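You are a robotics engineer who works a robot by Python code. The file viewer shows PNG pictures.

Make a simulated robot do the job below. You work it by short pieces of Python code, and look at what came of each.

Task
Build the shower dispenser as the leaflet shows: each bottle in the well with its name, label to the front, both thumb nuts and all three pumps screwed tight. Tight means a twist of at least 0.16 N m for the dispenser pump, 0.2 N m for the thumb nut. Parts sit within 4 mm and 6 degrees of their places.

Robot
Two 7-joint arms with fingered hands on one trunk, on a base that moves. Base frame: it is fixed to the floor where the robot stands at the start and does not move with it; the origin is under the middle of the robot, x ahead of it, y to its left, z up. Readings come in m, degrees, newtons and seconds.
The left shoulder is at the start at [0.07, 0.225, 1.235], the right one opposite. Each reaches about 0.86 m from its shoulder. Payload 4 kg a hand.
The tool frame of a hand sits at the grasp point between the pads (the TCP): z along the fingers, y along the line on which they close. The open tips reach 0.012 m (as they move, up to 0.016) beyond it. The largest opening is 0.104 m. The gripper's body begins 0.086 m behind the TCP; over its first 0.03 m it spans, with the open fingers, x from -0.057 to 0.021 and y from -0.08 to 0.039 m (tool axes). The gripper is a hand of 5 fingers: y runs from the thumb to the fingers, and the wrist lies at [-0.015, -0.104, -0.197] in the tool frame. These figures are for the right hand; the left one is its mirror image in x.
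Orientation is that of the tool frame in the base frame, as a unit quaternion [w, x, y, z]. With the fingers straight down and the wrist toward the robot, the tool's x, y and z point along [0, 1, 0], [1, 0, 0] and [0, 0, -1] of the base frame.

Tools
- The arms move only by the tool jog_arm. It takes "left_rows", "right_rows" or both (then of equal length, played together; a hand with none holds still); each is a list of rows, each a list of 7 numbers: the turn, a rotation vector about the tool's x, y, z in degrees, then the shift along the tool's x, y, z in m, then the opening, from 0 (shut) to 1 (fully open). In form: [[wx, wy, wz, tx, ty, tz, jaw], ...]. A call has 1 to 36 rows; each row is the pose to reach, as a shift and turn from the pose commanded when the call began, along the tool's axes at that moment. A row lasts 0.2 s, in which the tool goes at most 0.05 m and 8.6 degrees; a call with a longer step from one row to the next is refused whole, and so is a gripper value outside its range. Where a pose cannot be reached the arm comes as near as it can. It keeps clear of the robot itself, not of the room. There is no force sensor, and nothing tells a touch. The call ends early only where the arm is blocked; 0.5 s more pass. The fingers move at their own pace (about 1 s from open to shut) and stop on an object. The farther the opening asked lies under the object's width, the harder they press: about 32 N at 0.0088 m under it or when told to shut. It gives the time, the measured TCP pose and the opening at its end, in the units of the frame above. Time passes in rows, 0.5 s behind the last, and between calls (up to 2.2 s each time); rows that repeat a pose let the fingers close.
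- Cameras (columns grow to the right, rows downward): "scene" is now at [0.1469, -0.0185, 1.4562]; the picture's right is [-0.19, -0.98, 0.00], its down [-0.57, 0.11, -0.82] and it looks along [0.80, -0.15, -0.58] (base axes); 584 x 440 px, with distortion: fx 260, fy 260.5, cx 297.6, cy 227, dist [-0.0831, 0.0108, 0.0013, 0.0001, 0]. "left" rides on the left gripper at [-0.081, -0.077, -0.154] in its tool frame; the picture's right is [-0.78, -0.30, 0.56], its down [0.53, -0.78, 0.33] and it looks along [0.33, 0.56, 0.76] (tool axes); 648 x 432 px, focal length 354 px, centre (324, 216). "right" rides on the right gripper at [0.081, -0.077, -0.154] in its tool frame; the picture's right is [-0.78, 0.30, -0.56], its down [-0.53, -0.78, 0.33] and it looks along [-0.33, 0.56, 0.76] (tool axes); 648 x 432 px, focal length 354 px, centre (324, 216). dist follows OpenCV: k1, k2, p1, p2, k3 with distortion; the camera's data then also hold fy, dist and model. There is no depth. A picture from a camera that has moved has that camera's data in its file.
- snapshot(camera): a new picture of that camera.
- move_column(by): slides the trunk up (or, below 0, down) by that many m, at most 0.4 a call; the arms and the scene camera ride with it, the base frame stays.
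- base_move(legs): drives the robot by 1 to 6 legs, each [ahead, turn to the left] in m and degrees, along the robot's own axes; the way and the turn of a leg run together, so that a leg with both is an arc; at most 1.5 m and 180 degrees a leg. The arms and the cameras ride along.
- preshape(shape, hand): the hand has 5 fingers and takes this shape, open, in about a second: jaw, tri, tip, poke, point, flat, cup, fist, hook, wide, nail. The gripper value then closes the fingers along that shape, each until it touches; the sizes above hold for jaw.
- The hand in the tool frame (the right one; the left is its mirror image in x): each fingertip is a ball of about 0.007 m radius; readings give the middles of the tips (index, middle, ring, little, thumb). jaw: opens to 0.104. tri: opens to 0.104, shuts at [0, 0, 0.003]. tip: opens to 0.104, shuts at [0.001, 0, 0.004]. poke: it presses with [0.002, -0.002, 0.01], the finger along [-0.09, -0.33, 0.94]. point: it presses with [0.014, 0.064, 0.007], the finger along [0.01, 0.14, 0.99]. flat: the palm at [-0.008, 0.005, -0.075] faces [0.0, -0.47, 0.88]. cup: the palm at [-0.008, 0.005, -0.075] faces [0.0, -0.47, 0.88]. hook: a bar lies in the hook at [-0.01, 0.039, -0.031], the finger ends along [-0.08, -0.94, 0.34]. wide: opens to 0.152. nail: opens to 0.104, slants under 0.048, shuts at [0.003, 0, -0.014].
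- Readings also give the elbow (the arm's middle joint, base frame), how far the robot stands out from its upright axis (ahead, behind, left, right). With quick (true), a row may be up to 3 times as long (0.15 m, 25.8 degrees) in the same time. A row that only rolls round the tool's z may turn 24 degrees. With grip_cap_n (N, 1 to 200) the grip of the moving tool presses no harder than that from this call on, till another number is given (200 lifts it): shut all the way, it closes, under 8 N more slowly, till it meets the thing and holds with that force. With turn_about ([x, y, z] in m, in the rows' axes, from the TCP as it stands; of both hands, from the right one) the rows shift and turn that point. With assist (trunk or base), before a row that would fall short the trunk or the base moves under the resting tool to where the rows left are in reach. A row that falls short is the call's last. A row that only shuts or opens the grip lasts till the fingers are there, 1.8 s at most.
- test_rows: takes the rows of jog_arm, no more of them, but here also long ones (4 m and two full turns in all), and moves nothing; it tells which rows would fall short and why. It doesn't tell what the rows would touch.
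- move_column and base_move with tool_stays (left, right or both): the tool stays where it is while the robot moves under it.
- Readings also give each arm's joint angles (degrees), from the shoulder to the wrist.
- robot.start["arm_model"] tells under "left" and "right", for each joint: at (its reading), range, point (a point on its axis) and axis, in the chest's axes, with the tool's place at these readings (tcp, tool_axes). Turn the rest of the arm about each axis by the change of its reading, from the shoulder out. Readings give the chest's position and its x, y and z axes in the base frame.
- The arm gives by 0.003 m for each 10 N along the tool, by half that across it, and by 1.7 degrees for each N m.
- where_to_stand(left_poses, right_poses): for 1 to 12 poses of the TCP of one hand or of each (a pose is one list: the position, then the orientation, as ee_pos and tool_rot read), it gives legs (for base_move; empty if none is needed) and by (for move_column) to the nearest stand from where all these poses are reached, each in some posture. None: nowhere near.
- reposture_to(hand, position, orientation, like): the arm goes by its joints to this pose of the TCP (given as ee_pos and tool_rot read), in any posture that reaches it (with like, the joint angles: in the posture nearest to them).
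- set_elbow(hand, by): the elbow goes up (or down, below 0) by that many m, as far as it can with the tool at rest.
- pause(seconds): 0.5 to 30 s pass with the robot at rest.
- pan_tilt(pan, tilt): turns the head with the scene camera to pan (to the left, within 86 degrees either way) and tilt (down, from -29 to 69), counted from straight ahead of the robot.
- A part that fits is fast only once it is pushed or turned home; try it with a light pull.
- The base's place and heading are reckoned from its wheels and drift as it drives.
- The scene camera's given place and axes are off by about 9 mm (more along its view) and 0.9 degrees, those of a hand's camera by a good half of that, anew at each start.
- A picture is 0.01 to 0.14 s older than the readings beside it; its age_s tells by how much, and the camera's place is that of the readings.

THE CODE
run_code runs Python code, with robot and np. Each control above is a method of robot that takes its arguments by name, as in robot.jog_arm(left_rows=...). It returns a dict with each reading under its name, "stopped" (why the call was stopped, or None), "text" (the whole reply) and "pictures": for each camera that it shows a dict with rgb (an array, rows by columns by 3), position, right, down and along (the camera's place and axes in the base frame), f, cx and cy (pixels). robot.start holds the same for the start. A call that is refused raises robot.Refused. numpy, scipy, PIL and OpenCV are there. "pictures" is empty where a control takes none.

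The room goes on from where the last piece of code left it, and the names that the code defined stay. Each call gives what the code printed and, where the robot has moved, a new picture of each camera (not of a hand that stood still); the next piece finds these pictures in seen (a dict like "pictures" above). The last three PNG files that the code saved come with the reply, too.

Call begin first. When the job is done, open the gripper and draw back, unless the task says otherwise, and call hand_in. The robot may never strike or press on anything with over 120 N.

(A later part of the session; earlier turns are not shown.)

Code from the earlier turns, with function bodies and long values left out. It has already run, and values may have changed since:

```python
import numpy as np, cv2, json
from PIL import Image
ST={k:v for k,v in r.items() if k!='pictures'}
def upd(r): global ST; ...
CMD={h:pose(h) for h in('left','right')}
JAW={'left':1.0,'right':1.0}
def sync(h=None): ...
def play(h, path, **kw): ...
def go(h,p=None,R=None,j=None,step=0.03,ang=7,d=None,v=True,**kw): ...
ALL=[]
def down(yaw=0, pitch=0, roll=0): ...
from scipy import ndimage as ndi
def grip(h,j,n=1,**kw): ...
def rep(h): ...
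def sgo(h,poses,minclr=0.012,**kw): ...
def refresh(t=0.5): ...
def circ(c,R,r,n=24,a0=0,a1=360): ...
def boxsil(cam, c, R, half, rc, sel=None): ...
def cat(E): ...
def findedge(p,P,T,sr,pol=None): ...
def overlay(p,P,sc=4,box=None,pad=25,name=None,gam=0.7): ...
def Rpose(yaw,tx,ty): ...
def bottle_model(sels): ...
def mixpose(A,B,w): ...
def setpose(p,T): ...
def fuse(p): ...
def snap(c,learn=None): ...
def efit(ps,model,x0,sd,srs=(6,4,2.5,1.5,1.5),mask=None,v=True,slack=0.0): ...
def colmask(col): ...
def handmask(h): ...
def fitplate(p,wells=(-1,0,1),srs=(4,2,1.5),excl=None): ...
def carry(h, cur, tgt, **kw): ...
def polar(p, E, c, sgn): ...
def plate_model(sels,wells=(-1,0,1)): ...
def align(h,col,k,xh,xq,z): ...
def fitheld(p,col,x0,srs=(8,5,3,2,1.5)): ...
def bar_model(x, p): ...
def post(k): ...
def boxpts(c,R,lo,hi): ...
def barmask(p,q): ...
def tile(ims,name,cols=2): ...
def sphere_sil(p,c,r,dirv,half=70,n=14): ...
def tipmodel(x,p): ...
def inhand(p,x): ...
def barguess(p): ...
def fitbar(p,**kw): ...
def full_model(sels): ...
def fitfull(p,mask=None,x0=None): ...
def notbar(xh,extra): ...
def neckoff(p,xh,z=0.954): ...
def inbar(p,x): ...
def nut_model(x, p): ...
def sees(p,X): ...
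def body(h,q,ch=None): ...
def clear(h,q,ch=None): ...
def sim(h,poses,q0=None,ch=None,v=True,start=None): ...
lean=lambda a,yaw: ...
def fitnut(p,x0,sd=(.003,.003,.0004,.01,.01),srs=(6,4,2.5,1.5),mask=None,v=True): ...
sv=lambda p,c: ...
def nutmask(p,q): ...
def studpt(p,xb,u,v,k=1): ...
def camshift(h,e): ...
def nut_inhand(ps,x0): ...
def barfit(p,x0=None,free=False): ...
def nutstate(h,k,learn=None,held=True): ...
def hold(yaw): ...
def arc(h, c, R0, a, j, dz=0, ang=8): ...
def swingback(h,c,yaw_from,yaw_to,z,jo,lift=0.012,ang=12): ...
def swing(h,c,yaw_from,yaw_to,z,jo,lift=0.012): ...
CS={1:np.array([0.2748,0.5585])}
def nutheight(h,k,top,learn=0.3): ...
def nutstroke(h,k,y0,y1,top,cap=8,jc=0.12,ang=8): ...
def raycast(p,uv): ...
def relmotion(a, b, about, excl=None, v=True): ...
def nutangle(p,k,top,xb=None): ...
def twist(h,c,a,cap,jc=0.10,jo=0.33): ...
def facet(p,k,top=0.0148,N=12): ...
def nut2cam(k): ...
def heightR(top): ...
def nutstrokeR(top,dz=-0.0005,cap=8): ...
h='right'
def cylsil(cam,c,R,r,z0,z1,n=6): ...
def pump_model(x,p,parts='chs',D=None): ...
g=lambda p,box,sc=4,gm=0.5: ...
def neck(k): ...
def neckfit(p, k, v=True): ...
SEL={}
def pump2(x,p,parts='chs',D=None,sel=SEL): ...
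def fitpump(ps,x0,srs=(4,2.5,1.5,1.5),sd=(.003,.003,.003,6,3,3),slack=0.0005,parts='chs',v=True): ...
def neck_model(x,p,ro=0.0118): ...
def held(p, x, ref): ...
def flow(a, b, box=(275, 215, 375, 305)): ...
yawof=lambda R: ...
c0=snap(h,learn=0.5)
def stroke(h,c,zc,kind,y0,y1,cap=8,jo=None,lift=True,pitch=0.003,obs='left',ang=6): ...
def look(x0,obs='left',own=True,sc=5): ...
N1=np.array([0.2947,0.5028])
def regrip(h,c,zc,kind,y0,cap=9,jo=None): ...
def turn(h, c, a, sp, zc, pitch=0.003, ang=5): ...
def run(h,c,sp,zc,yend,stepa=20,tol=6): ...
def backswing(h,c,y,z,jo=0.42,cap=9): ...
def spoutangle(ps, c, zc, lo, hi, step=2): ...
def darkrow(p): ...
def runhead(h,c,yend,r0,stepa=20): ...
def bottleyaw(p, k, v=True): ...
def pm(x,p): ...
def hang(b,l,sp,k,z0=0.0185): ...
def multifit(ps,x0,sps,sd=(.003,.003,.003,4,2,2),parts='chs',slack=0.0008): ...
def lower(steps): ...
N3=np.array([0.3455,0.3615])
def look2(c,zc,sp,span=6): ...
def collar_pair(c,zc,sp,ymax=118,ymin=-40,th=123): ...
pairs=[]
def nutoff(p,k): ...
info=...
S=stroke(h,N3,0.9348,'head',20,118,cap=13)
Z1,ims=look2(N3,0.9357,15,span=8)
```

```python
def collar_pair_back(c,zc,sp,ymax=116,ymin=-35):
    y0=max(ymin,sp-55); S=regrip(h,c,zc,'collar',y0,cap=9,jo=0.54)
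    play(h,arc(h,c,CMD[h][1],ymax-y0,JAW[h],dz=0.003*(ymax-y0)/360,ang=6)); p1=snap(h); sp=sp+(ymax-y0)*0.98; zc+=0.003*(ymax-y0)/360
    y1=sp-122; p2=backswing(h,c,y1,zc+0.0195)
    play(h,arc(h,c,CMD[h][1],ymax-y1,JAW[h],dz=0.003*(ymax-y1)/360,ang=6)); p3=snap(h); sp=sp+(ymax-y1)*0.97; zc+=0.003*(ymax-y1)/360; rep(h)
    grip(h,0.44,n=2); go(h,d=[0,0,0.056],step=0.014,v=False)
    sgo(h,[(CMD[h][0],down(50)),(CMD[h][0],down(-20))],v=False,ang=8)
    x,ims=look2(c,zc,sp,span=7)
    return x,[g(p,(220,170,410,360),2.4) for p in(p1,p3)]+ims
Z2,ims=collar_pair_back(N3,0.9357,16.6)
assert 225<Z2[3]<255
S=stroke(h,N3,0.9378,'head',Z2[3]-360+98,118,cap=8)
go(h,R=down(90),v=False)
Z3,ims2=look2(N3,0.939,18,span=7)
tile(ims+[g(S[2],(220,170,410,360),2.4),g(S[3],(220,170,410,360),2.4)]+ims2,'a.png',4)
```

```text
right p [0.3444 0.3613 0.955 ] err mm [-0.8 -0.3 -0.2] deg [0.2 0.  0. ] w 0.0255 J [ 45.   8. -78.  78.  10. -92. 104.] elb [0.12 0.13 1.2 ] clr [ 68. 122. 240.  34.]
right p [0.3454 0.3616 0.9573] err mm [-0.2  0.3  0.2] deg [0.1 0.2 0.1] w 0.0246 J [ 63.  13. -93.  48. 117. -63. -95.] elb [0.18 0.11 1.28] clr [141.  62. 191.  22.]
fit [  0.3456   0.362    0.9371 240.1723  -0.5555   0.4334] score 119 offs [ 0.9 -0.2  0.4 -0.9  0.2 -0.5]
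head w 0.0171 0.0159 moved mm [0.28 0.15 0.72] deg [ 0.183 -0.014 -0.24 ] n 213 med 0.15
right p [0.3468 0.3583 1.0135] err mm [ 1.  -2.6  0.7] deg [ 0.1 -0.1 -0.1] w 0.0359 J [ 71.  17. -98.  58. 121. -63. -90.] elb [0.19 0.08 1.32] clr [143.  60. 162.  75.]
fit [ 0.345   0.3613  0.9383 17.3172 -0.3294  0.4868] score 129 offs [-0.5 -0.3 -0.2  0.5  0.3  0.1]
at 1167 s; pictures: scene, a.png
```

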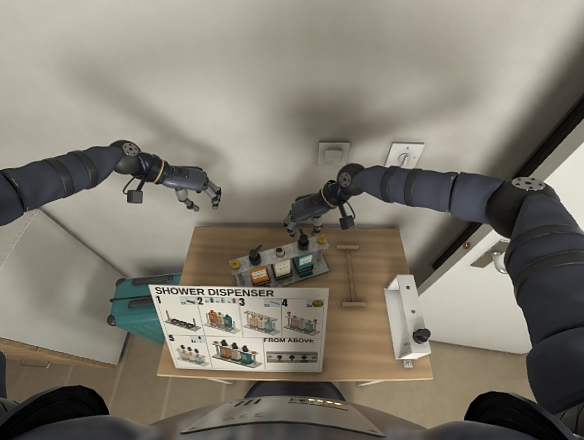

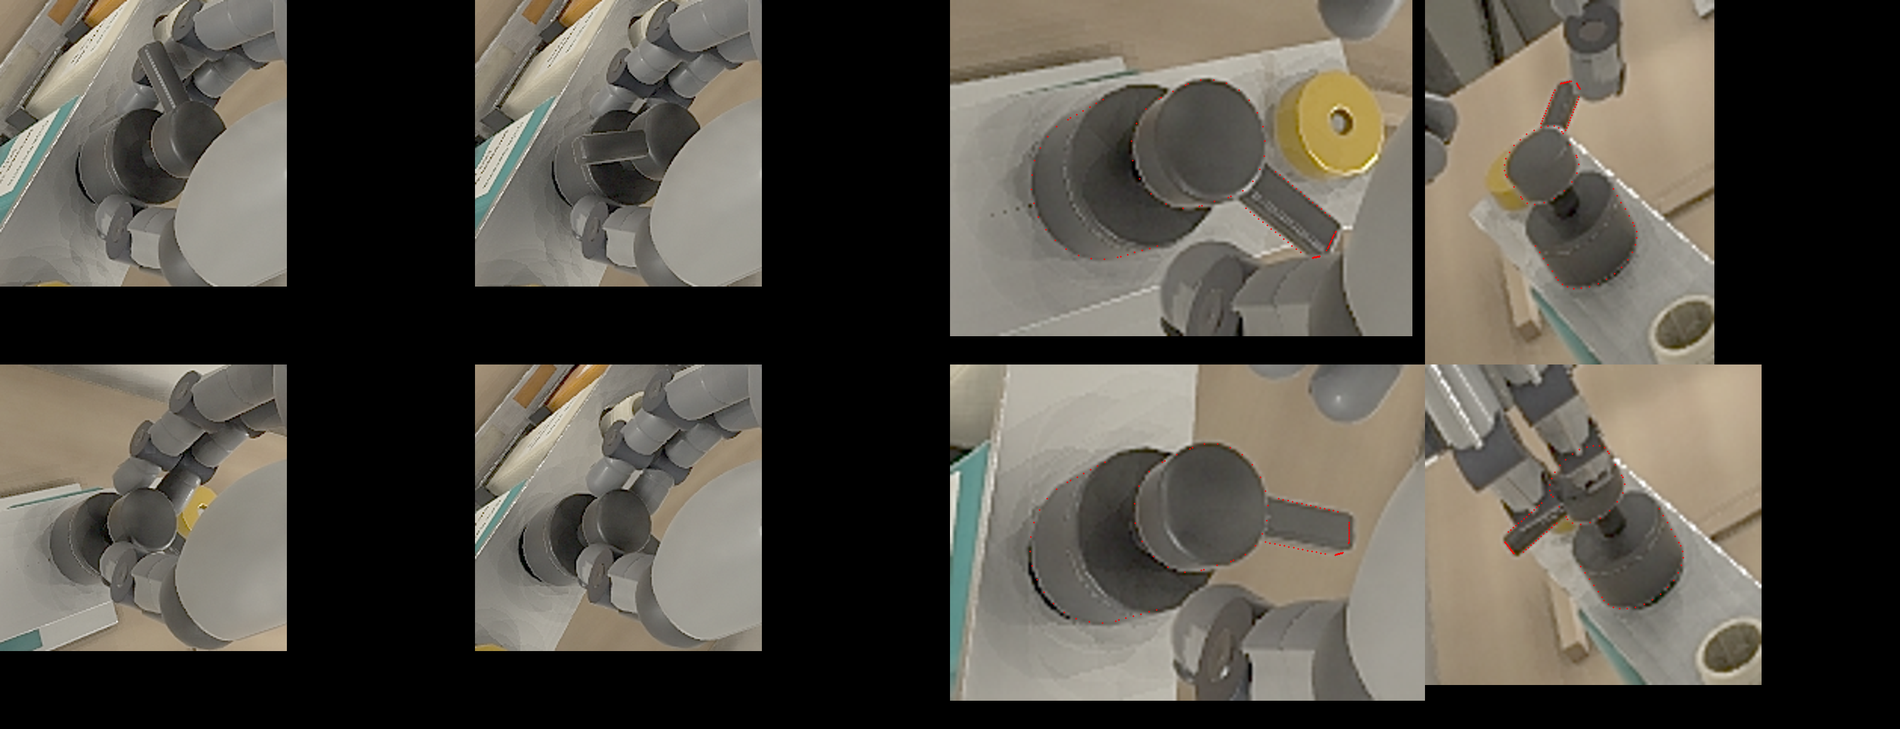

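```python
def fixelbow(j3=-77):
    # keep the third joint near a value that clears both leaflet and wrist singularity
    d=ST[h+'_joint angles'][2]-j3
    if abs(d)>5:
        upd(robot.set_elbow(hand=h,by=float(np.clip(d*0.0035,-0.06,0.05)))); refresh(1.0); sync(h)
    rep(h)
sgo(h,[(np.r_[N3,1.025],down(50)),(np.r_[N3,1.025],down(10))],v=False,ang=8); fixelbow(-72)
Z4,ims=collar_pair_back(N3,0.9385,17.3)
assert 225<Z4[3]<255
S=stroke(h,N3,0.9405,'head',Z4[3]-360+98,118,cap=8,pitch=0.001)
go(h,R=down(90),v=False)
Z5,ims2=look2(N3,0.941,18,span=7)
tile(ims+[g(S[2],(220,170,410,360),2.4),g(S[3],(220,170,410,360),2.4)]+ims2,'a.png',4)
```

```text
right p [0.3463 0.36   1.0266] err mm [0. 0. 0.] deg [0. 0. 0.] w 0.0359 J [ 58.  25. -87.  98.  24. -69.  73.] elb [0.15 0.04 1.27] clr [125. 115. 153.  91.]
right p [0.346  0.362  0.9575] err mm [ 0.8  0.3 -0.5] deg [-0.1  0.1 -0.1] w 0.0265 J [ 47.   8. -81.  78.  12. -92. 106.] elb [0.13 0.13 1.21] clr [ 74. 121. 235.  36.]
right p [0.3466 0.3612 0.9594] err mm [ 0.9  0.  -0.5] deg [ 0.1  0.1 -0.2] w 0.0254 J [ 65.  13. -96.  49. 120. -62. -94.] elb [0.18 0.11 1.29] clr [142.  62. 186.  25.]
fit [  0.3451   0.3629   0.9408 237.6841  -0.7717   0.0754] score 117 offs [ 0.6  0.5 -0.1 -0.7 -0.3  0.2]
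head w 0.0186 0.0175 moved mm [ 0.11 -0.12  1.27] deg [ 0.2   -0.037  0.108] n 224 med 0.22
right p [0.3466 0.3614 1.0162] err mm [0.7 0.5 0.7] deg [ 0.2  0.1 -0.1] w 0.037 J [  72.   16. -100.   58.  123.  -63.  -90.] elb [0.19 0.08 1.33] clr [142.  60. 163.  77.]
fit [ 0.345   0.3609  0.9417 16.5821 -0.6564  0.5674] score 135 offs [ 0.1 -0.4  0.1 -0.1  0.3  0. ]
at 1213 s; pictures: scene, a.png
```

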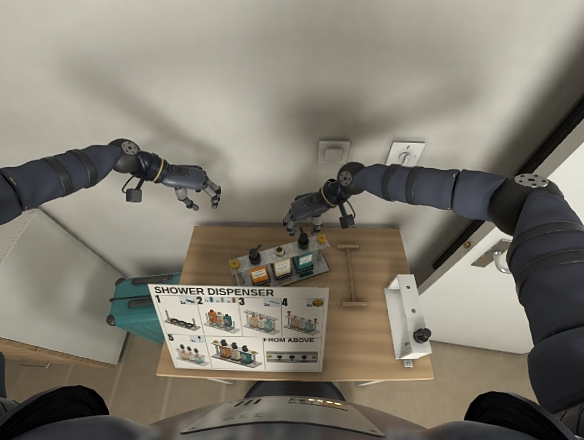

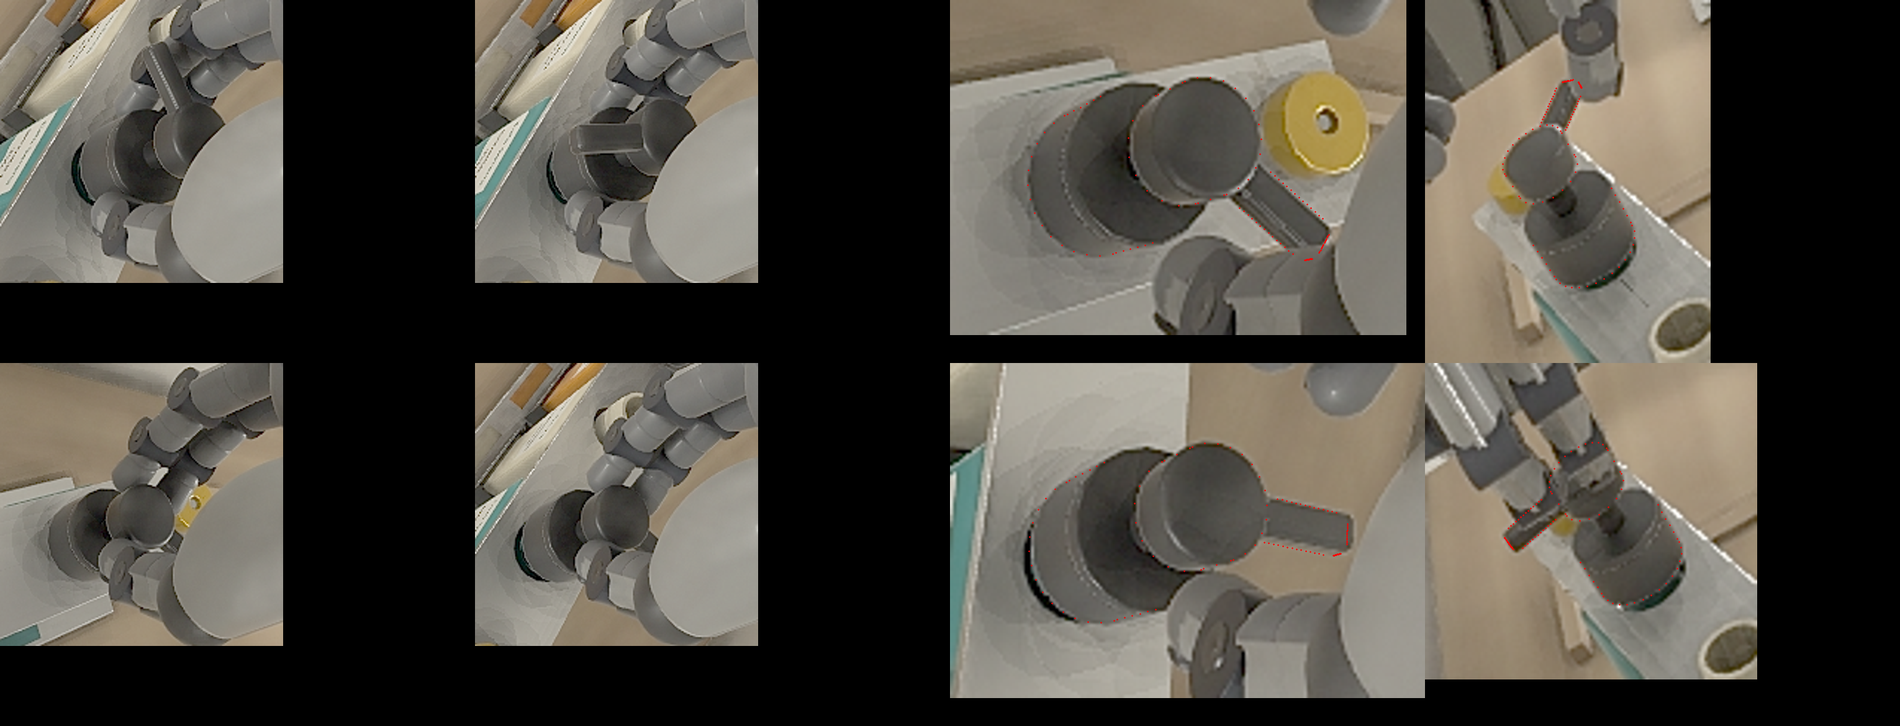

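```python
sgo(h,[(np.r_[N3,1.025],down(50)),(np.r_[N3,1.025],down(10))],v=False,ang=8); fixelbow(-70)
S=regrip(h,N3,0.9417,'collar',-35,cap=9,jo=0.54)
play(h,arc(h,N3,CMD[h][1],110,JAW[h],dz=0.0008,ang=6)); p1=snap(h); l1=snap('left')
go(h,d=[0,0,0.003],step=0.001); p2=snap(h); l2=snap('left'); relmotion(p1,p2,CMD[h][0])
tile([g(p,(200,170,410,380),2.2) for p in(p1,p2)]+[g(l,(330,0,480,150),3.1) for l in(l1,l2)],'a.png',4)
```

```text
right p [0.3456 0.3617 1.0255] err mm [0. 0. 0.] deg [0. 0. 0.] w 0.0374 J [ 59.  25. -88.  98.  25. -69.  74.] elb [0.15 0.04 1.27] clr [126. 113. 151.  92.]
right p [0.3462 0.3603 0.96  ] err mm [ 0.9 -1.4 -1.2] deg [ 0.  -0.2 -0.2] w 0.0258 J [ 48.   9. -82.  78.  13. -92. 107.] elb [0.13 0.13 1.21] clr [ 77. 120. 231.  38.]
right p [0.3453 0.3609 0.9636] err mm [-0.2 -0.3 -1.4] deg [ 0.1 -0.1  0.1] w 0.0262 J [  71.   24. -110.   75.  102.  -25.  -36.] elb [0.17 0.04 1.32] clr [ 77. 116. 137.  32.]
moved mm [-0.4   0.48  2.63] deg [-0.118 -0.023 -0.185] n 267 med 0.19
at 1229 s; pictures: scene, right, a.png
```

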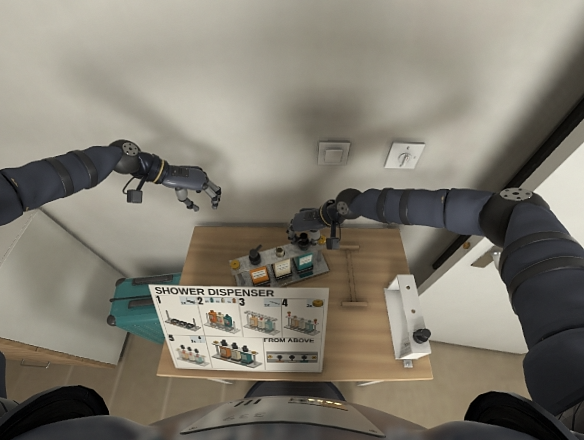

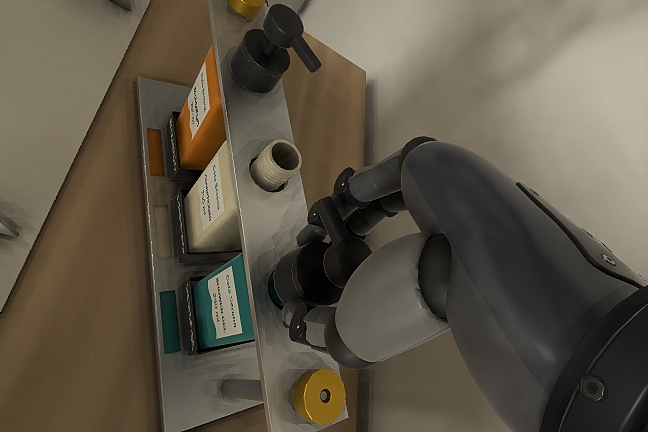

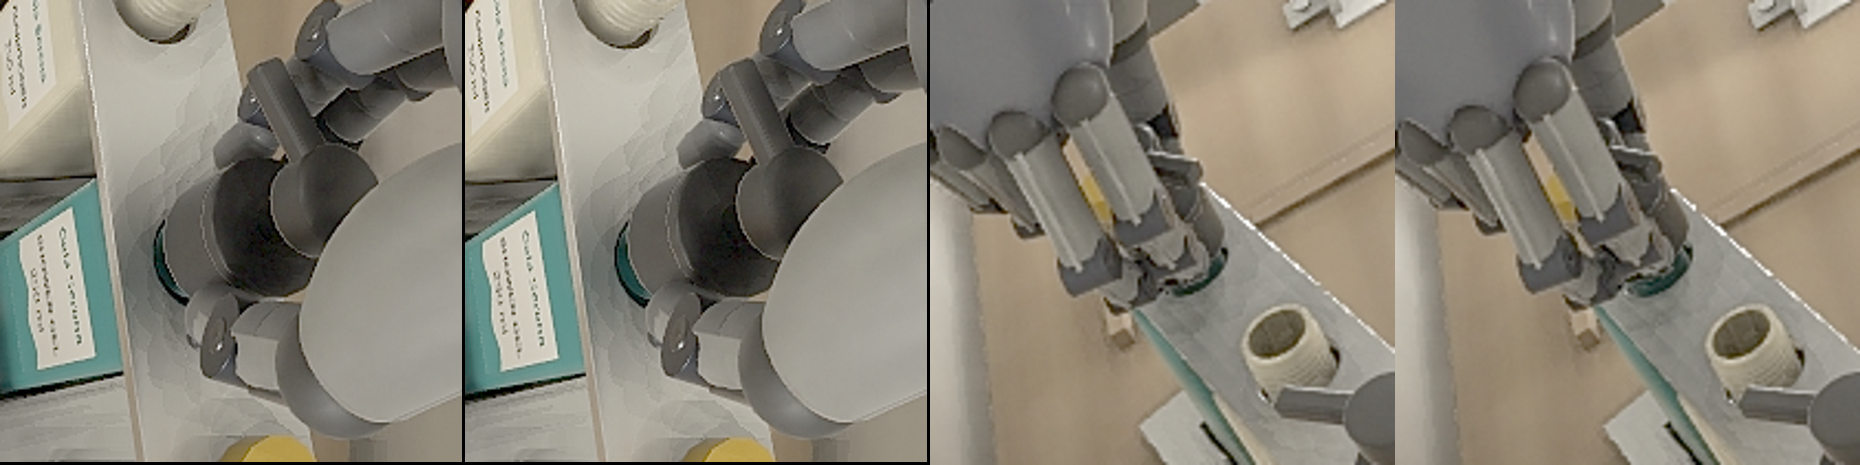

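```python
go(h,d=[0,0,0.004],step=0.002); p3=snap(h); relmotion(p2,p3,CMD[h][0])
sim(h,[(CMD[h][0],down(y)) for y in(30,0,-30,-45,-53)]);
tile([g(p,(150,170,410,400),2.2) for p in(p1,p3)],'a.png',4)
```

```text
right p [0.3453 0.3613 0.968 ] err mm [-0.1  0.1 -1. ] deg [ 0.1 -0.1  0.1] w 0.0262 J [  71.   24. -110.   76.  102.  -25.  -35.] elb [0.18 0.04 1.33] clr [ 80. 115. 136.  35.]
moved mm [0.17 0.35 3.44] deg [ 0.024 -0.002  0.051] n 266 med 0.17
[0.345 0.361 0.969] q [  62.   26. -100.   90.   29.  -45.   60.] e 0.0001 elb [0.15 0.03 1.29] leaf/wall/door/asm [ 71. 113. 132.  39.]
[0.345 0.361 0.969] q [ 55.  20. -92.  89.  19. -70.  86.] e 0.0000 elb [0.14 0.06 1.25] leaf/wall/door/asm [ 77. 115. 150.  44.]
[0.345 0.361 0.969] q [ 51.  11. -86.  81.  17. -90. 106.] e 0.0000 elb [0.14 0.12 1.23] leaf/wall/door/asm [ 86. 117. 183.  44.]
[0.345 0.361 0.969] q [ 50.   6. -83.  75.  17. -98. 114.] e 0.0000 elb [0.14 0.14 1.22] leaf/wall/door/asm [ 88. 122. 228.  44.]
[0.345 0.361 0.969] q [  49.    3.  -80.   71.   18. -101.  119.] e 0.0000 elb [0.14 0.16 1.22] leaf/wall/door/asm [ 89. 130. 255.  44.]
at 1229 s; pictures: scene, right, a.png
```

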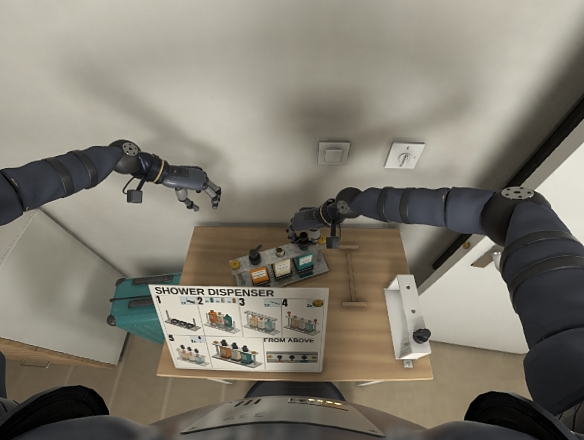

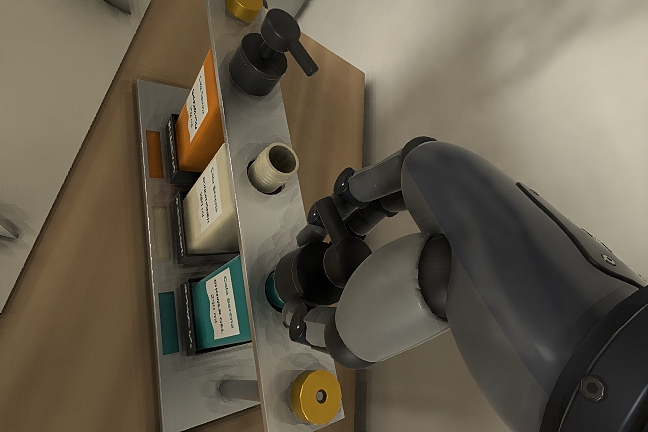

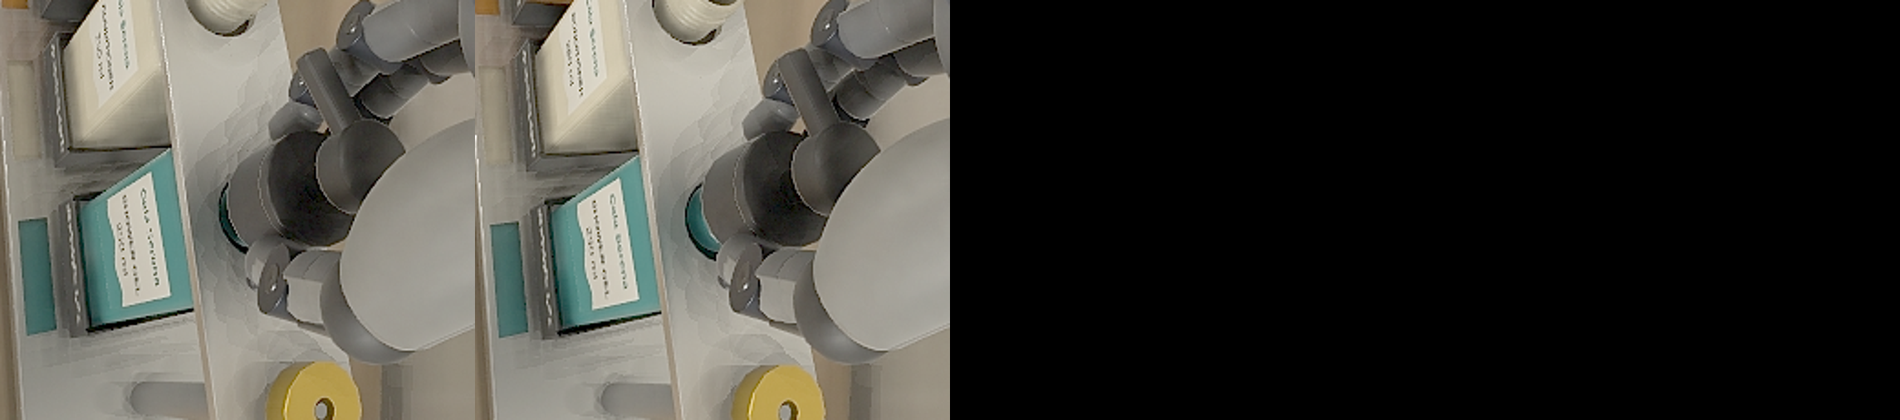

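```python
play(h,arc(h,N3,CMD[h][1],-52.5-yawof(CMD[h][1]),JAW[h],ang=6)); rep(h)
b=snap(h,learn=0.3); l=snap('left')
xq,ims,off=multifit([b,l],b['T'][0]+[0,0,-0.0195],[-4,-1,2])
sim(h,[(CMD[h][0]-[0,0,0.008],down(y)) for y in(-53,-60,-68)]);
tile(ims,'a.png',4)
```

```text
right p [0.3459 0.3612 0.9683] err mm [ 0.6 -0.6 -0.7] deg [-0.2  0.1 -0. ] w 0.0264 J [  49.    4.  -80.   71.   17. -101.  119.] elb [0.14 0.16 1.22] clr [ 88. 130. 255.  43.]
fit [ 0.3462  0.3611  0.9495 -1.4296 -0.3639  0.5455] score 116 offs [ 0.9  0.1  0.2 -0.9 -0.1 -0.1]
[0.345 0.362 0.961] q [  49.    3.  -81.   69.   17. -100.  119.] e 0.0001 elb [0.13 0.16 1.22] leaf/wall/door/asm [ 83. 130. 259.  38.]
[0.345 0.362 0.961] q [  48.    0.  -78.   65.   17. -103.  123.] e 0.0000 elb [0.13 0.18 1.22] leaf/wall/door/asm [ 84. 122. 272.  38.]
[0.345 0.362 0.961] q [  48.   -2.  -76.   60.   18. -105.  128.] e 0.0000 elb [0.13 0.19 1.22] leaf/wall/door/asm [ 86. 106. 286.  38.]
at 1234 s; pictures: scene, right, a.png
```

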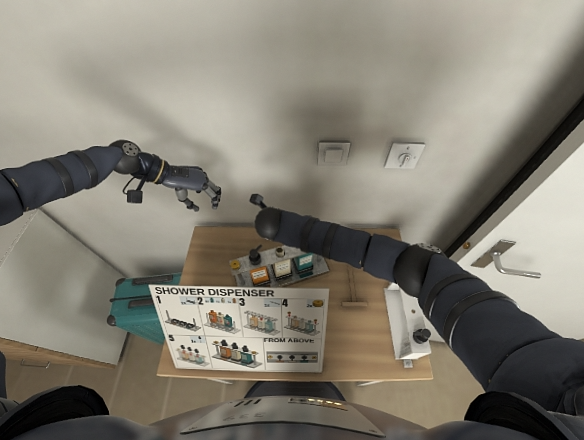

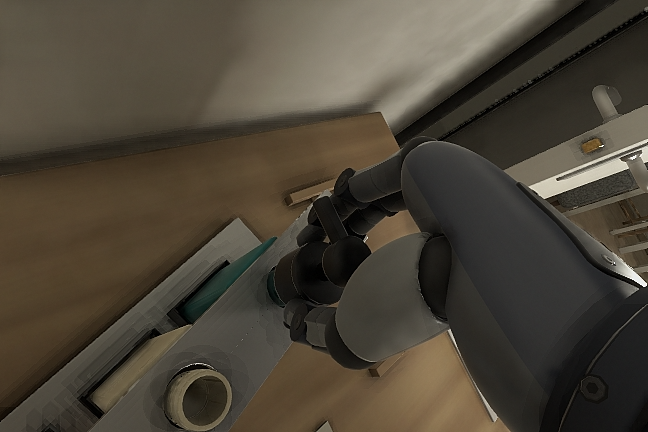

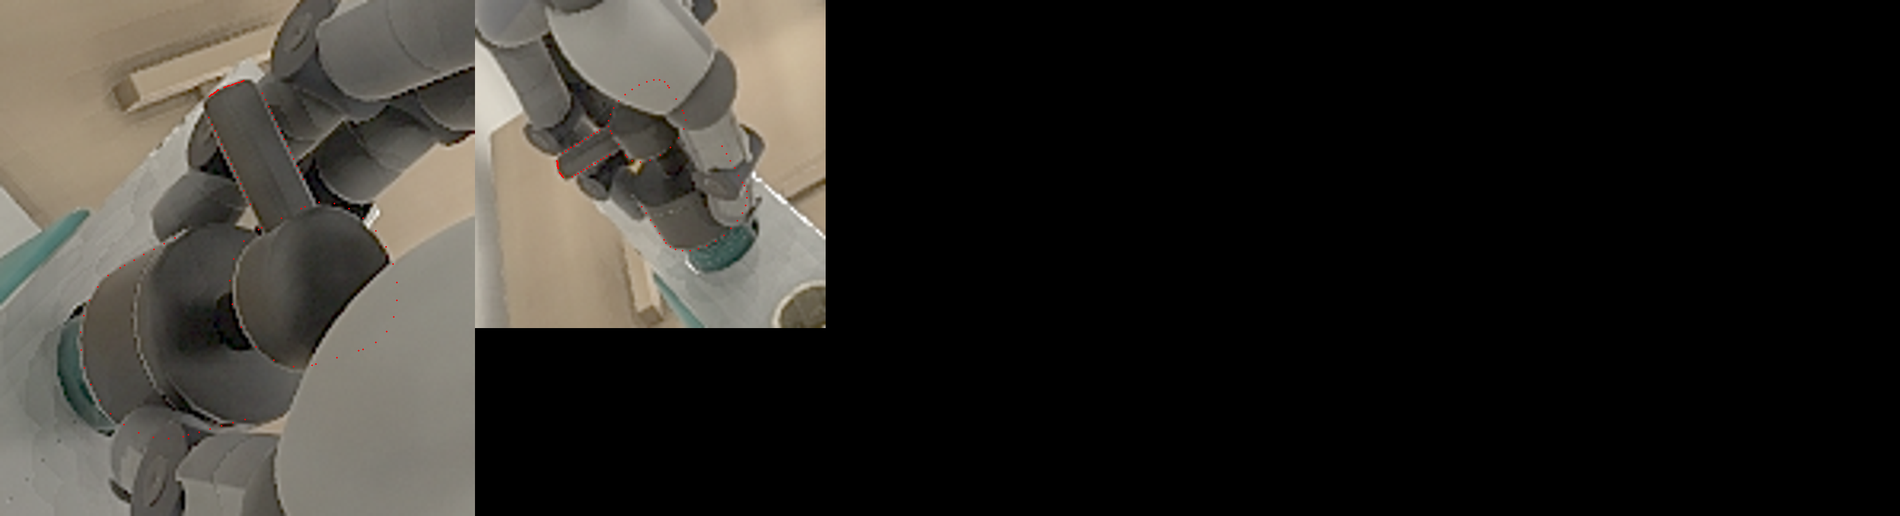

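```python
seq=lower((0.003,0.002,0.002,0.0018))
l=snap('left'); xq,ims,off=multifit([seq[-1],l],seq[-1]['T'][0]+[0,0,-0.018],[-4,-1,2])
play(h,arc(h,N3,CMD[h][1],-14,JAW[h],dz=-0.0001,ang=4)); rep(h)
grip(h,0.56,n=2); go(h,np.r_[N3,1.017],step=0.014,v=False)
sgo(h,[(np.r_[N3,1.02],down(-20)),(np.r_[N3,1.02],down(10))],v=False,ang=8)
W0,ims0=look2(N3,0.9418,345); fixelbow(-77)
S=stroke(h,N3,0.9414,'head',W0[3]-360+103,-35,cap=8)
W1,ims1=look2(N3,0.9405,-35+360-103+4)
tile(ims+ims0+ims1,'a.png',6)
```

```text
collar z cmd 0.9475 w 0.0264 moved mm [ 0.19 -0.07 -1.52] deg [-0.088 -0.02   0.021] n 146 med 0.30
collar z cmd 0.9455 w 0.0264 moved mm [-0.07 -0.73 -2.16] deg [ 0.041 -0.064 -0.044] n 164 med 0.26
collar z cmd 0.9435 w 0.0258 moved mm [ 0.24  0.85 -1.8 ] deg [0.    0.014 0.081] n 134 med 0.52
collar z cmd 0.9417 w 0.0257 moved mm [ 0.2   0.29 -0.52] deg [-0.031 -0.001 -0.01 ] n 175 med 0.14
fit [ 0.3461  0.3616  0.9418 -0.2263 -0.5117  0.2977] score 118 offs [ 0.6  0.1 -0.1 -0.6 -0.1  0.1]
right p [0.3469 0.3612 0.9602] err mm [ 1.6 -0.6  0.4] deg [-0.  -0.3  0.2] w 0.0257 J [  48.   -2.  -77.   62.   18. -105.  127.] elb [0.13 0.19 1.22] clr [ 85. 111. 282.  38.]
fit [  0.3448   0.3628   0.9422 346.7635  -0.3143   0.5064] score 141 offs [ 0.2  0.3  0.  -0.3 -0.1  0. ]
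right p [0.3454 0.3601 1.0192] err mm [0. 0. 0.] deg [0. 0. 0.] w 0.0579 J [ 47.  24. -75.  98.  18. -72.  64.] elb [0.12 0.04 1.22] clr [120. 115. 179.  86.]
head w 0.0152 0.0156 moved mm [-0.67 -0.01  0.39] deg [ 0.1    0.059 -0.041] n 183 med 0.38
right p [0.3449 0.3615 1.0172] err mm [-0.  -0.4  0.8] deg [-0.2 -0.   0.2] w 0.036 J [  42.    8.  -68.   87.    5. -102.   95.] elb [0.11 0.13 1.19] clr [ 99. 123. 246.  83.]
fit [  0.346    0.3622   0.941  223.5351  -0.2397  -0.1728] score 115 offs [ 1.1  0.1  0.2 -1.   0.  -0.1]
at 1260 s; pictures: scene, right, a.png
```

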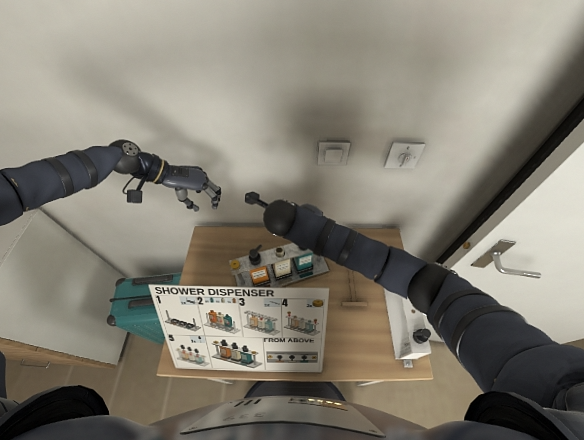

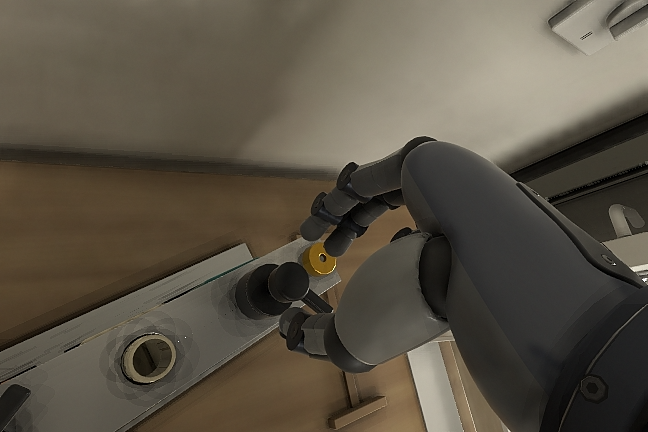

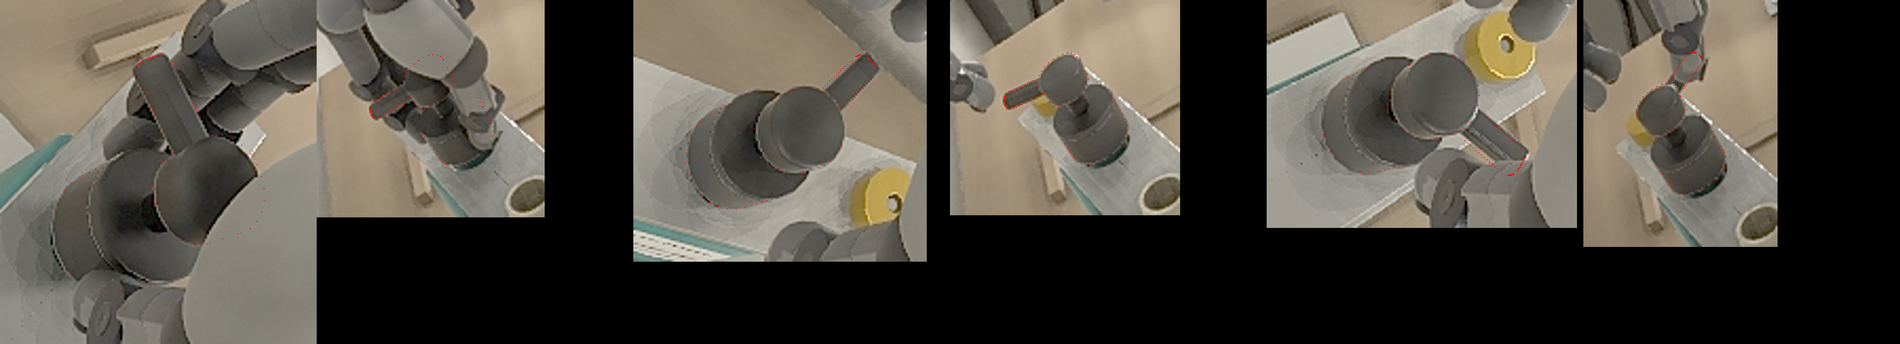

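```python
_tile0=tile
def quiet(f,*a,**k):
    global tile
    tile=lambda *a,**k: None
    try: return f(*a,**k)
    finally: tile=_tile0
W2=quiet(collar_pair,N3,0.9405,W1[3])
assert -5<W2[3]<22
S=stroke(h,N3,0.9390,'head',W2[3]+103,-35,cap=8)
W3,ims=look2(N3,0.9378,226)
assert 215<W3[3]<240
W4=collar_pair(N3,0.9378,W3[3])
im=Image.open('a.png'); im.resize((im.size[0]//2,im.size[1]//2)).save('a.png')
```

```text
right p [0.3462 0.3603 0.9591] err mm [ 0.6 -0.9 -0.9] deg [-0.3 -0.  -0.1] w 0.025 J [ 56.  19. -81.  60. 100. -57. -74.] elb [0.15 0.07 1.26] clr [112.  88. 175.  23.]
right p [0.346  0.3618 0.9567] err mm [ 0.7  0.1 -2.1] deg [-0.2 -0.  -0.1] w 0.0249 J [ 36.   4. -64.  76.  -3. -96.  97.] elb [0.09 0.15 1.17] clr [ 54. 123. 281.  37.]
right p [0.3449 0.3628 0.9586] err mm [-0.4  1.1  0.4] deg [-0.2 -0.  -0.2] w 0.0249 J [ 36.   3. -64.  76.  -3. -96.  97.] elb [0.08 0.16 1.17] clr [ 54. 124. 282.  36.]
fit [ 0.3459  0.3623  0.9393  7.8011 -0.9098  0.7597] score 180 offs [ 0.8  0.3  0.2 -0.8 -0.1 -0.1]
head w 0.0161 0.0164 moved mm [-0.76 -0.55 -0.57] deg [ 0.026 -0.138 -0.882] n 199 med 0.67
right p [0.3451 0.3608 1.0142] err mm [ 0.2 -1.1  0.2] deg [-0.   0.  -0.2] w 0.0375 J [  38.    6.  -62.   86.   -1. -102.   90.] elb [0.09 0.14 1.18] clr [ 87. 122. 265.  81.]
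fit [  0.3459   0.3622   0.9375 226.0233  -0.1524   0.2252] score 103 offs [ 0.5 -0.1  0.2 -0.4  0.2 -0.2]
right p [0.3454 0.3601 0.9567] err mm [-0.2 -1.1 -0.6] deg [-0.3  0.2 -0.1] w 0.0256 J [ 54.  17. -76.  58.  97. -61. -76.] elb [0.15 0.08 1.25] clr [114.  84. 183.  20.]
right p [0.3459 0.3622 0.9558] err mm [ 0.7  0.5 -0.3] deg [-0.3 -0.   0.1] w 0.0243 J [ 32.   2. -58.  76.  -9. -95.  93.] elb [0.07 0.17 1.16] clr [ 46. 123. 301.  34.]
right p [0.3446 0.362  0.9555] err mm [-0.7  0.3  0. ] deg [-0.3 -0.  -0.3] w 0.0239 J [ 32.   1. -58.  75. -10. -95.  92.] elb [0.07 0.17 1.15] clr [ 44. 124. 303.  34.]
fit [ 0.3458  0.3629  0.9365  8.3923 -0.7877  0.6317] score 182 offs [ 0.8  0.6  0.2 -0.7 -0.3 -0.1]
at 1329 s; pictures: scene, right, a.png
```

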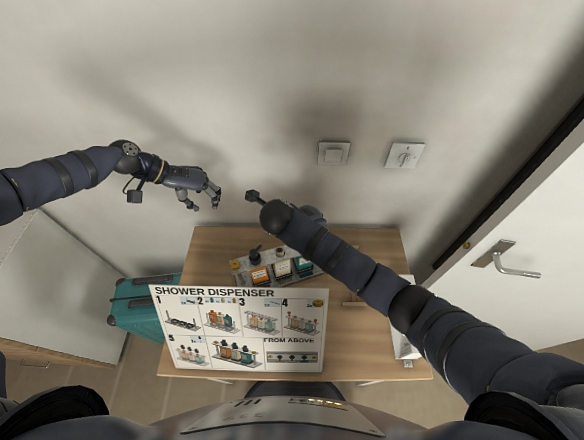

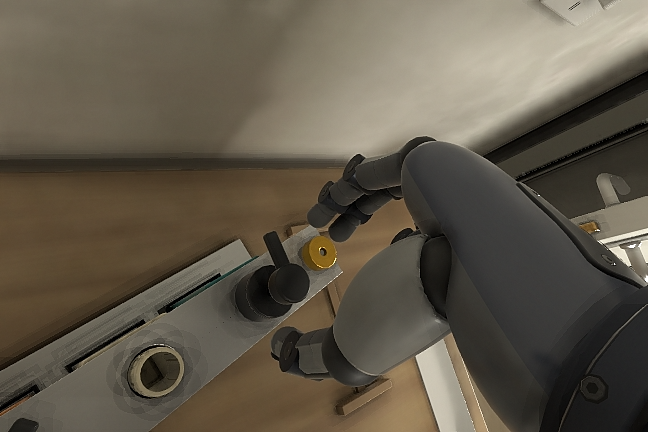

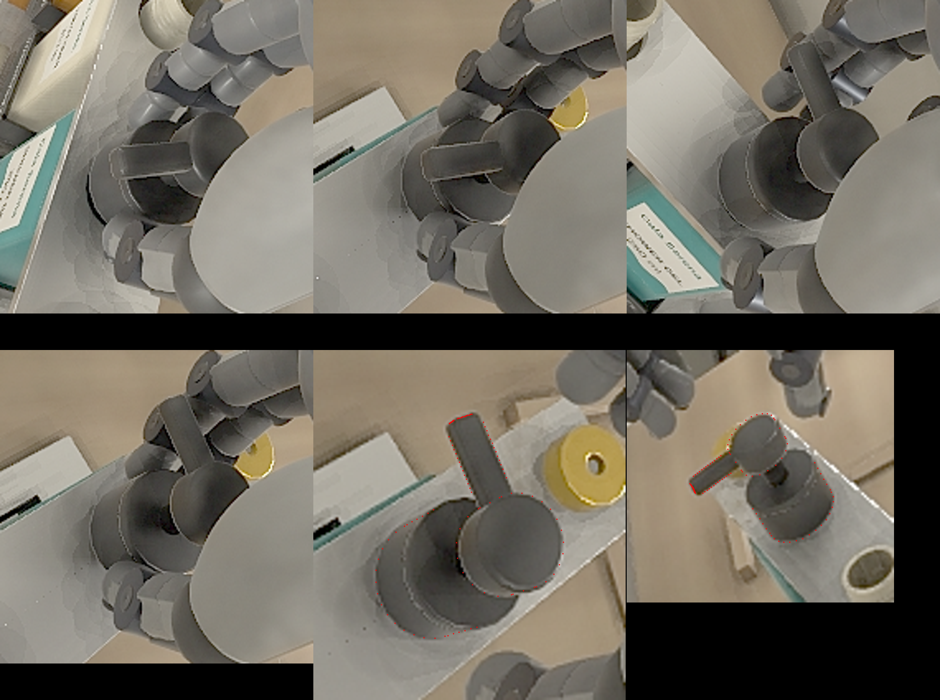

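```python
go(h,np.r_[N3,1.025],down(10),v=False); fixelbow(-80)
S=regrip(h,N3,0.936,'head',113,cap=8)
r0=darkrow(S[2]); print(r0)
seq=runhead(h,N3,-35,r0[0],stepa=15)
grip(h,0.36,n=2); go(h,d=[0,0,0.028],step=0.014,v=False)
W5,ims=look2(N3,0.935,yawof(CMD[h][1])+360-100,span=8)
tile([g(p,(230,190,400,360),2.7) for p in [S[2],seq[-1]]]+ims,'a.png',4)
```

```text
right p [0.3449 0.3619 1.026 ] err mm [0. 0. 0.] deg [0. 0. 0.] w 0.0567 J [ 50.  24. -78.  98.  20. -73.  66.] elb [0.13 0.04 1.24] clr [125. 115. 171.  92.]
right p [0.3453 0.3605 0.984 ] err mm [-0.3 -0.7 -1.4] deg [ 0.3  0.2 -0.1] w 0.0178 J [ 61.  16. -84.  56. 108. -65. -86.] elb [0.17 0.09 1.28] clr [147.  67. 174.  48.]
(np.int64(284), 79)
98 (np.int64(283), 74) 0.0173
83 (np.int64(283), 72) 0.0173
68 (np.int64(283), 80) 0.0173
53 (np.int64(285), 58) 0.0155
38 (np.int64(284), 54) 0.0165
23 (np.int64(284), 55) 0.0166
8 (np.int64(283), 72) 0.0166
-7 (np.int64(283), 90) 0.0166
-22 (np.int64(283), 69) 0.0166
-35 (np.int64(284), 70) 0.0167
fit [  0.3459   0.3629   0.9362 217.7994  -0.3132   0.0145] score 112 offs [ 0.9  0.2 -0.  -0.9  0.   0.2]
at 1355 s; pictures: scene, right, a.png
```

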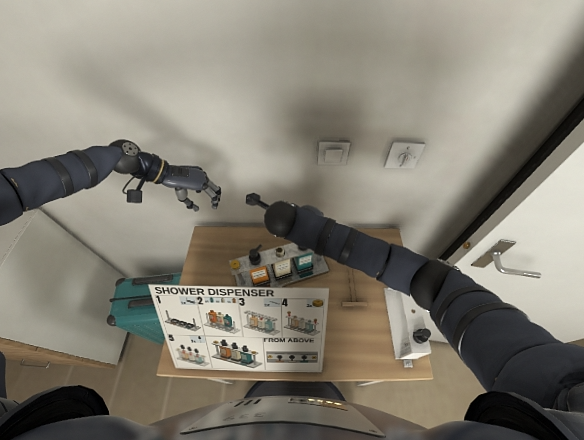

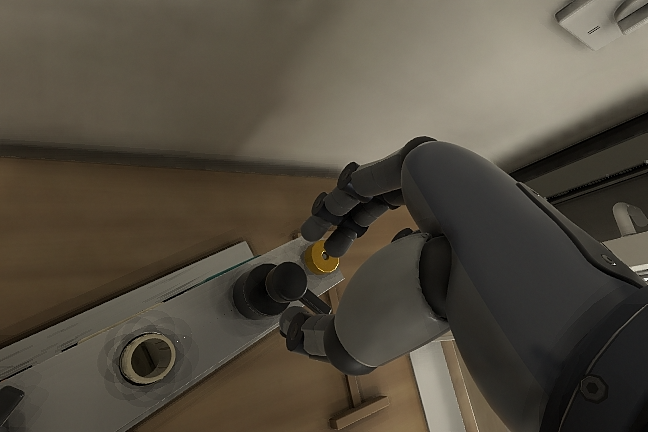

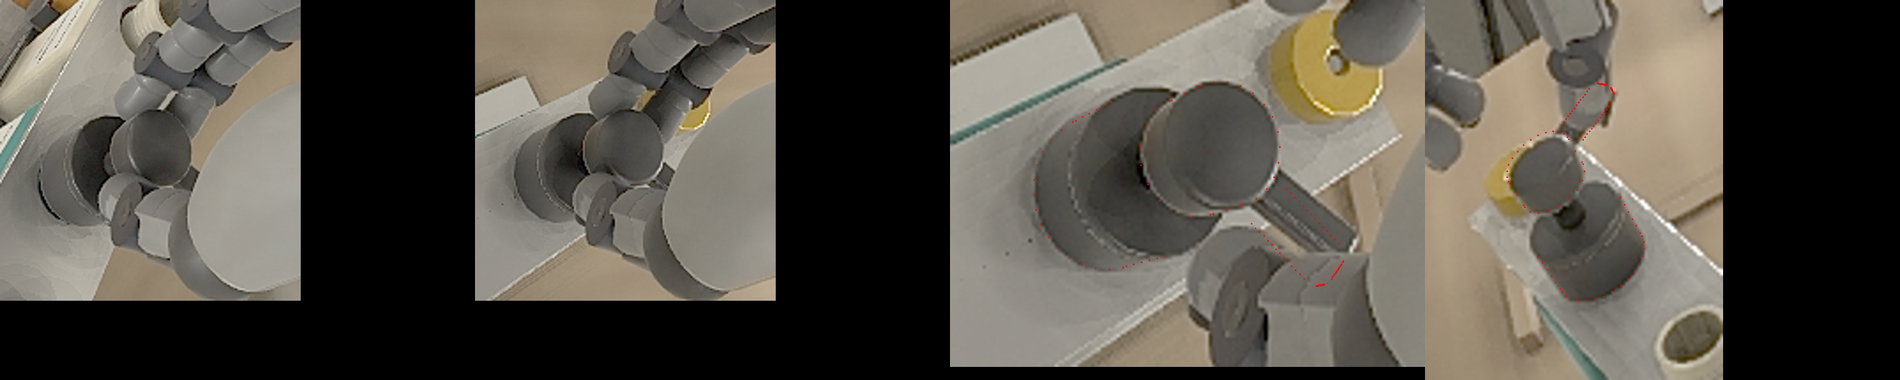

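```python
def runc(c,sp,yend,stepa=8):
    seq=[]; slips=0
    while yawof(CMD[h][1])>yend+1:
        a=max(-stepa,yend-yawof(CMD[h][1])); p,x=turn(h,c,a,sp,0); seq.append(p)
        slips=slips+1 if (x[3]-sp)-a>4 else 0; sp=x[3]
        if slips>=2 or sp-yawof(CMD[h][1])>135: print('STOP'); break
    return seq,sp
S=regrip(h,N3,0.935,'collar',118,cap=9)
seq,sp=runc(N3,226,60)
tile([g(p,(200,170,410,380),2.2) for p in [S[2]]+seq[-3:]],'a.png',4)
```

```text
right p [0.3452 0.3619 0.9559] err mm [-0.5  0.7  1.4] deg [-0.1  0.3  0.3] w 0.0262 J [ 59.  11. -83.  46. 107. -69. -95.] elb [0.17 0.12 1.26] clr [144.  59. 202.  20.]
hand yaw 110.2 spout 219.9 rel 109.7 score 54 w 0.0259 xyz [0.344  0.3614 0.9355]
hand yaw 102.4 spout 212.0 rel 109.7 score 55 w 0.0259 xyz [0.3448 0.3614 0.9356]
hand yaw 94.3 spout 204.1 rel 109.9 score 55 w 0.0259 xyz [0.3441 0.3607 0.9349]
hand yaw 85.9 spout 193.6 rel 107.7 score 54 w 0.0259 xyz [0.3445 0.3613 0.9347]
hand yaw 78.3 spout 187.7 rel 109.3 score 56 w 0.026 xyz [0.3452 0.361  0.9345]
hand yaw 70.3 spout 179.8 rel 109.5 score 55 w 0.026 xyz [0.3447 0.3608 0.9354]
hand yaw 62.2 spout 172.7 rel 110.5 score 56 w 0.026 xyz [0.3446 0.361  0.9351]
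hand yaw 60.4 spout 172.6 rel 112.3 score 55 w 0.0259 xyz [0.3447 0.3617 0.9349]
at 1370 s; pictures: scene, right, a.png
```

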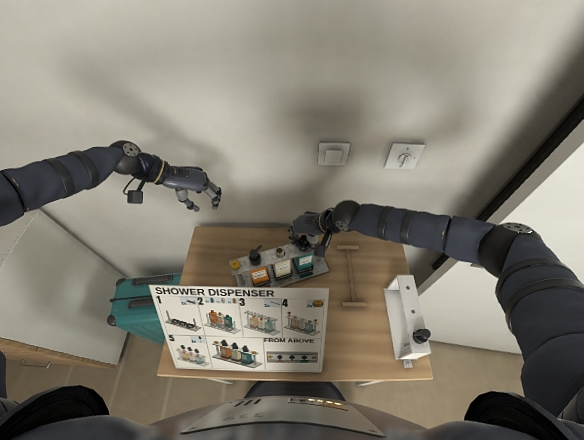

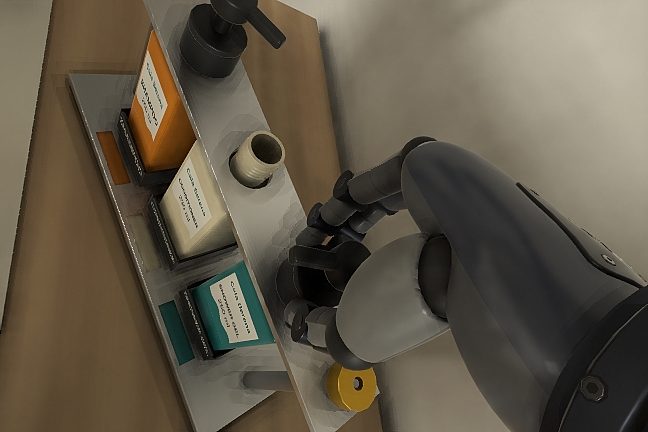

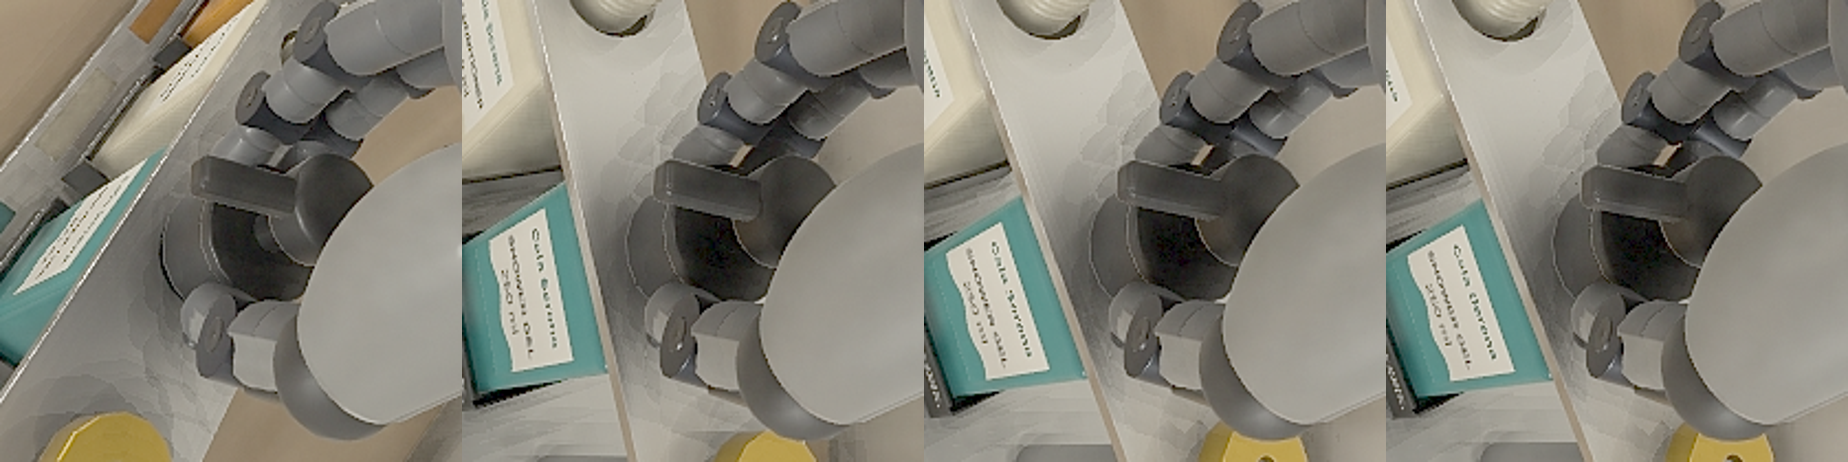

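```python
seq,sp=runc(N3,sp,36,stepa=6)
tile([g(p,(200,170,410,380),2.2) for p in seq[-4:]],'a.png',4)
```

```text
hand yaw 54.4 spout 173.2 rel 118.8 score 44 w 0.0246 xyz [0.3453 0.361  0.9349]
hand yaw 48.7 spout 173.4 rel 124.7 score 46 w 0.0249 xyz [0.3456 0.3617 0.9354]
STOP
at 1372 s; pictures: scene, right, a.png
```

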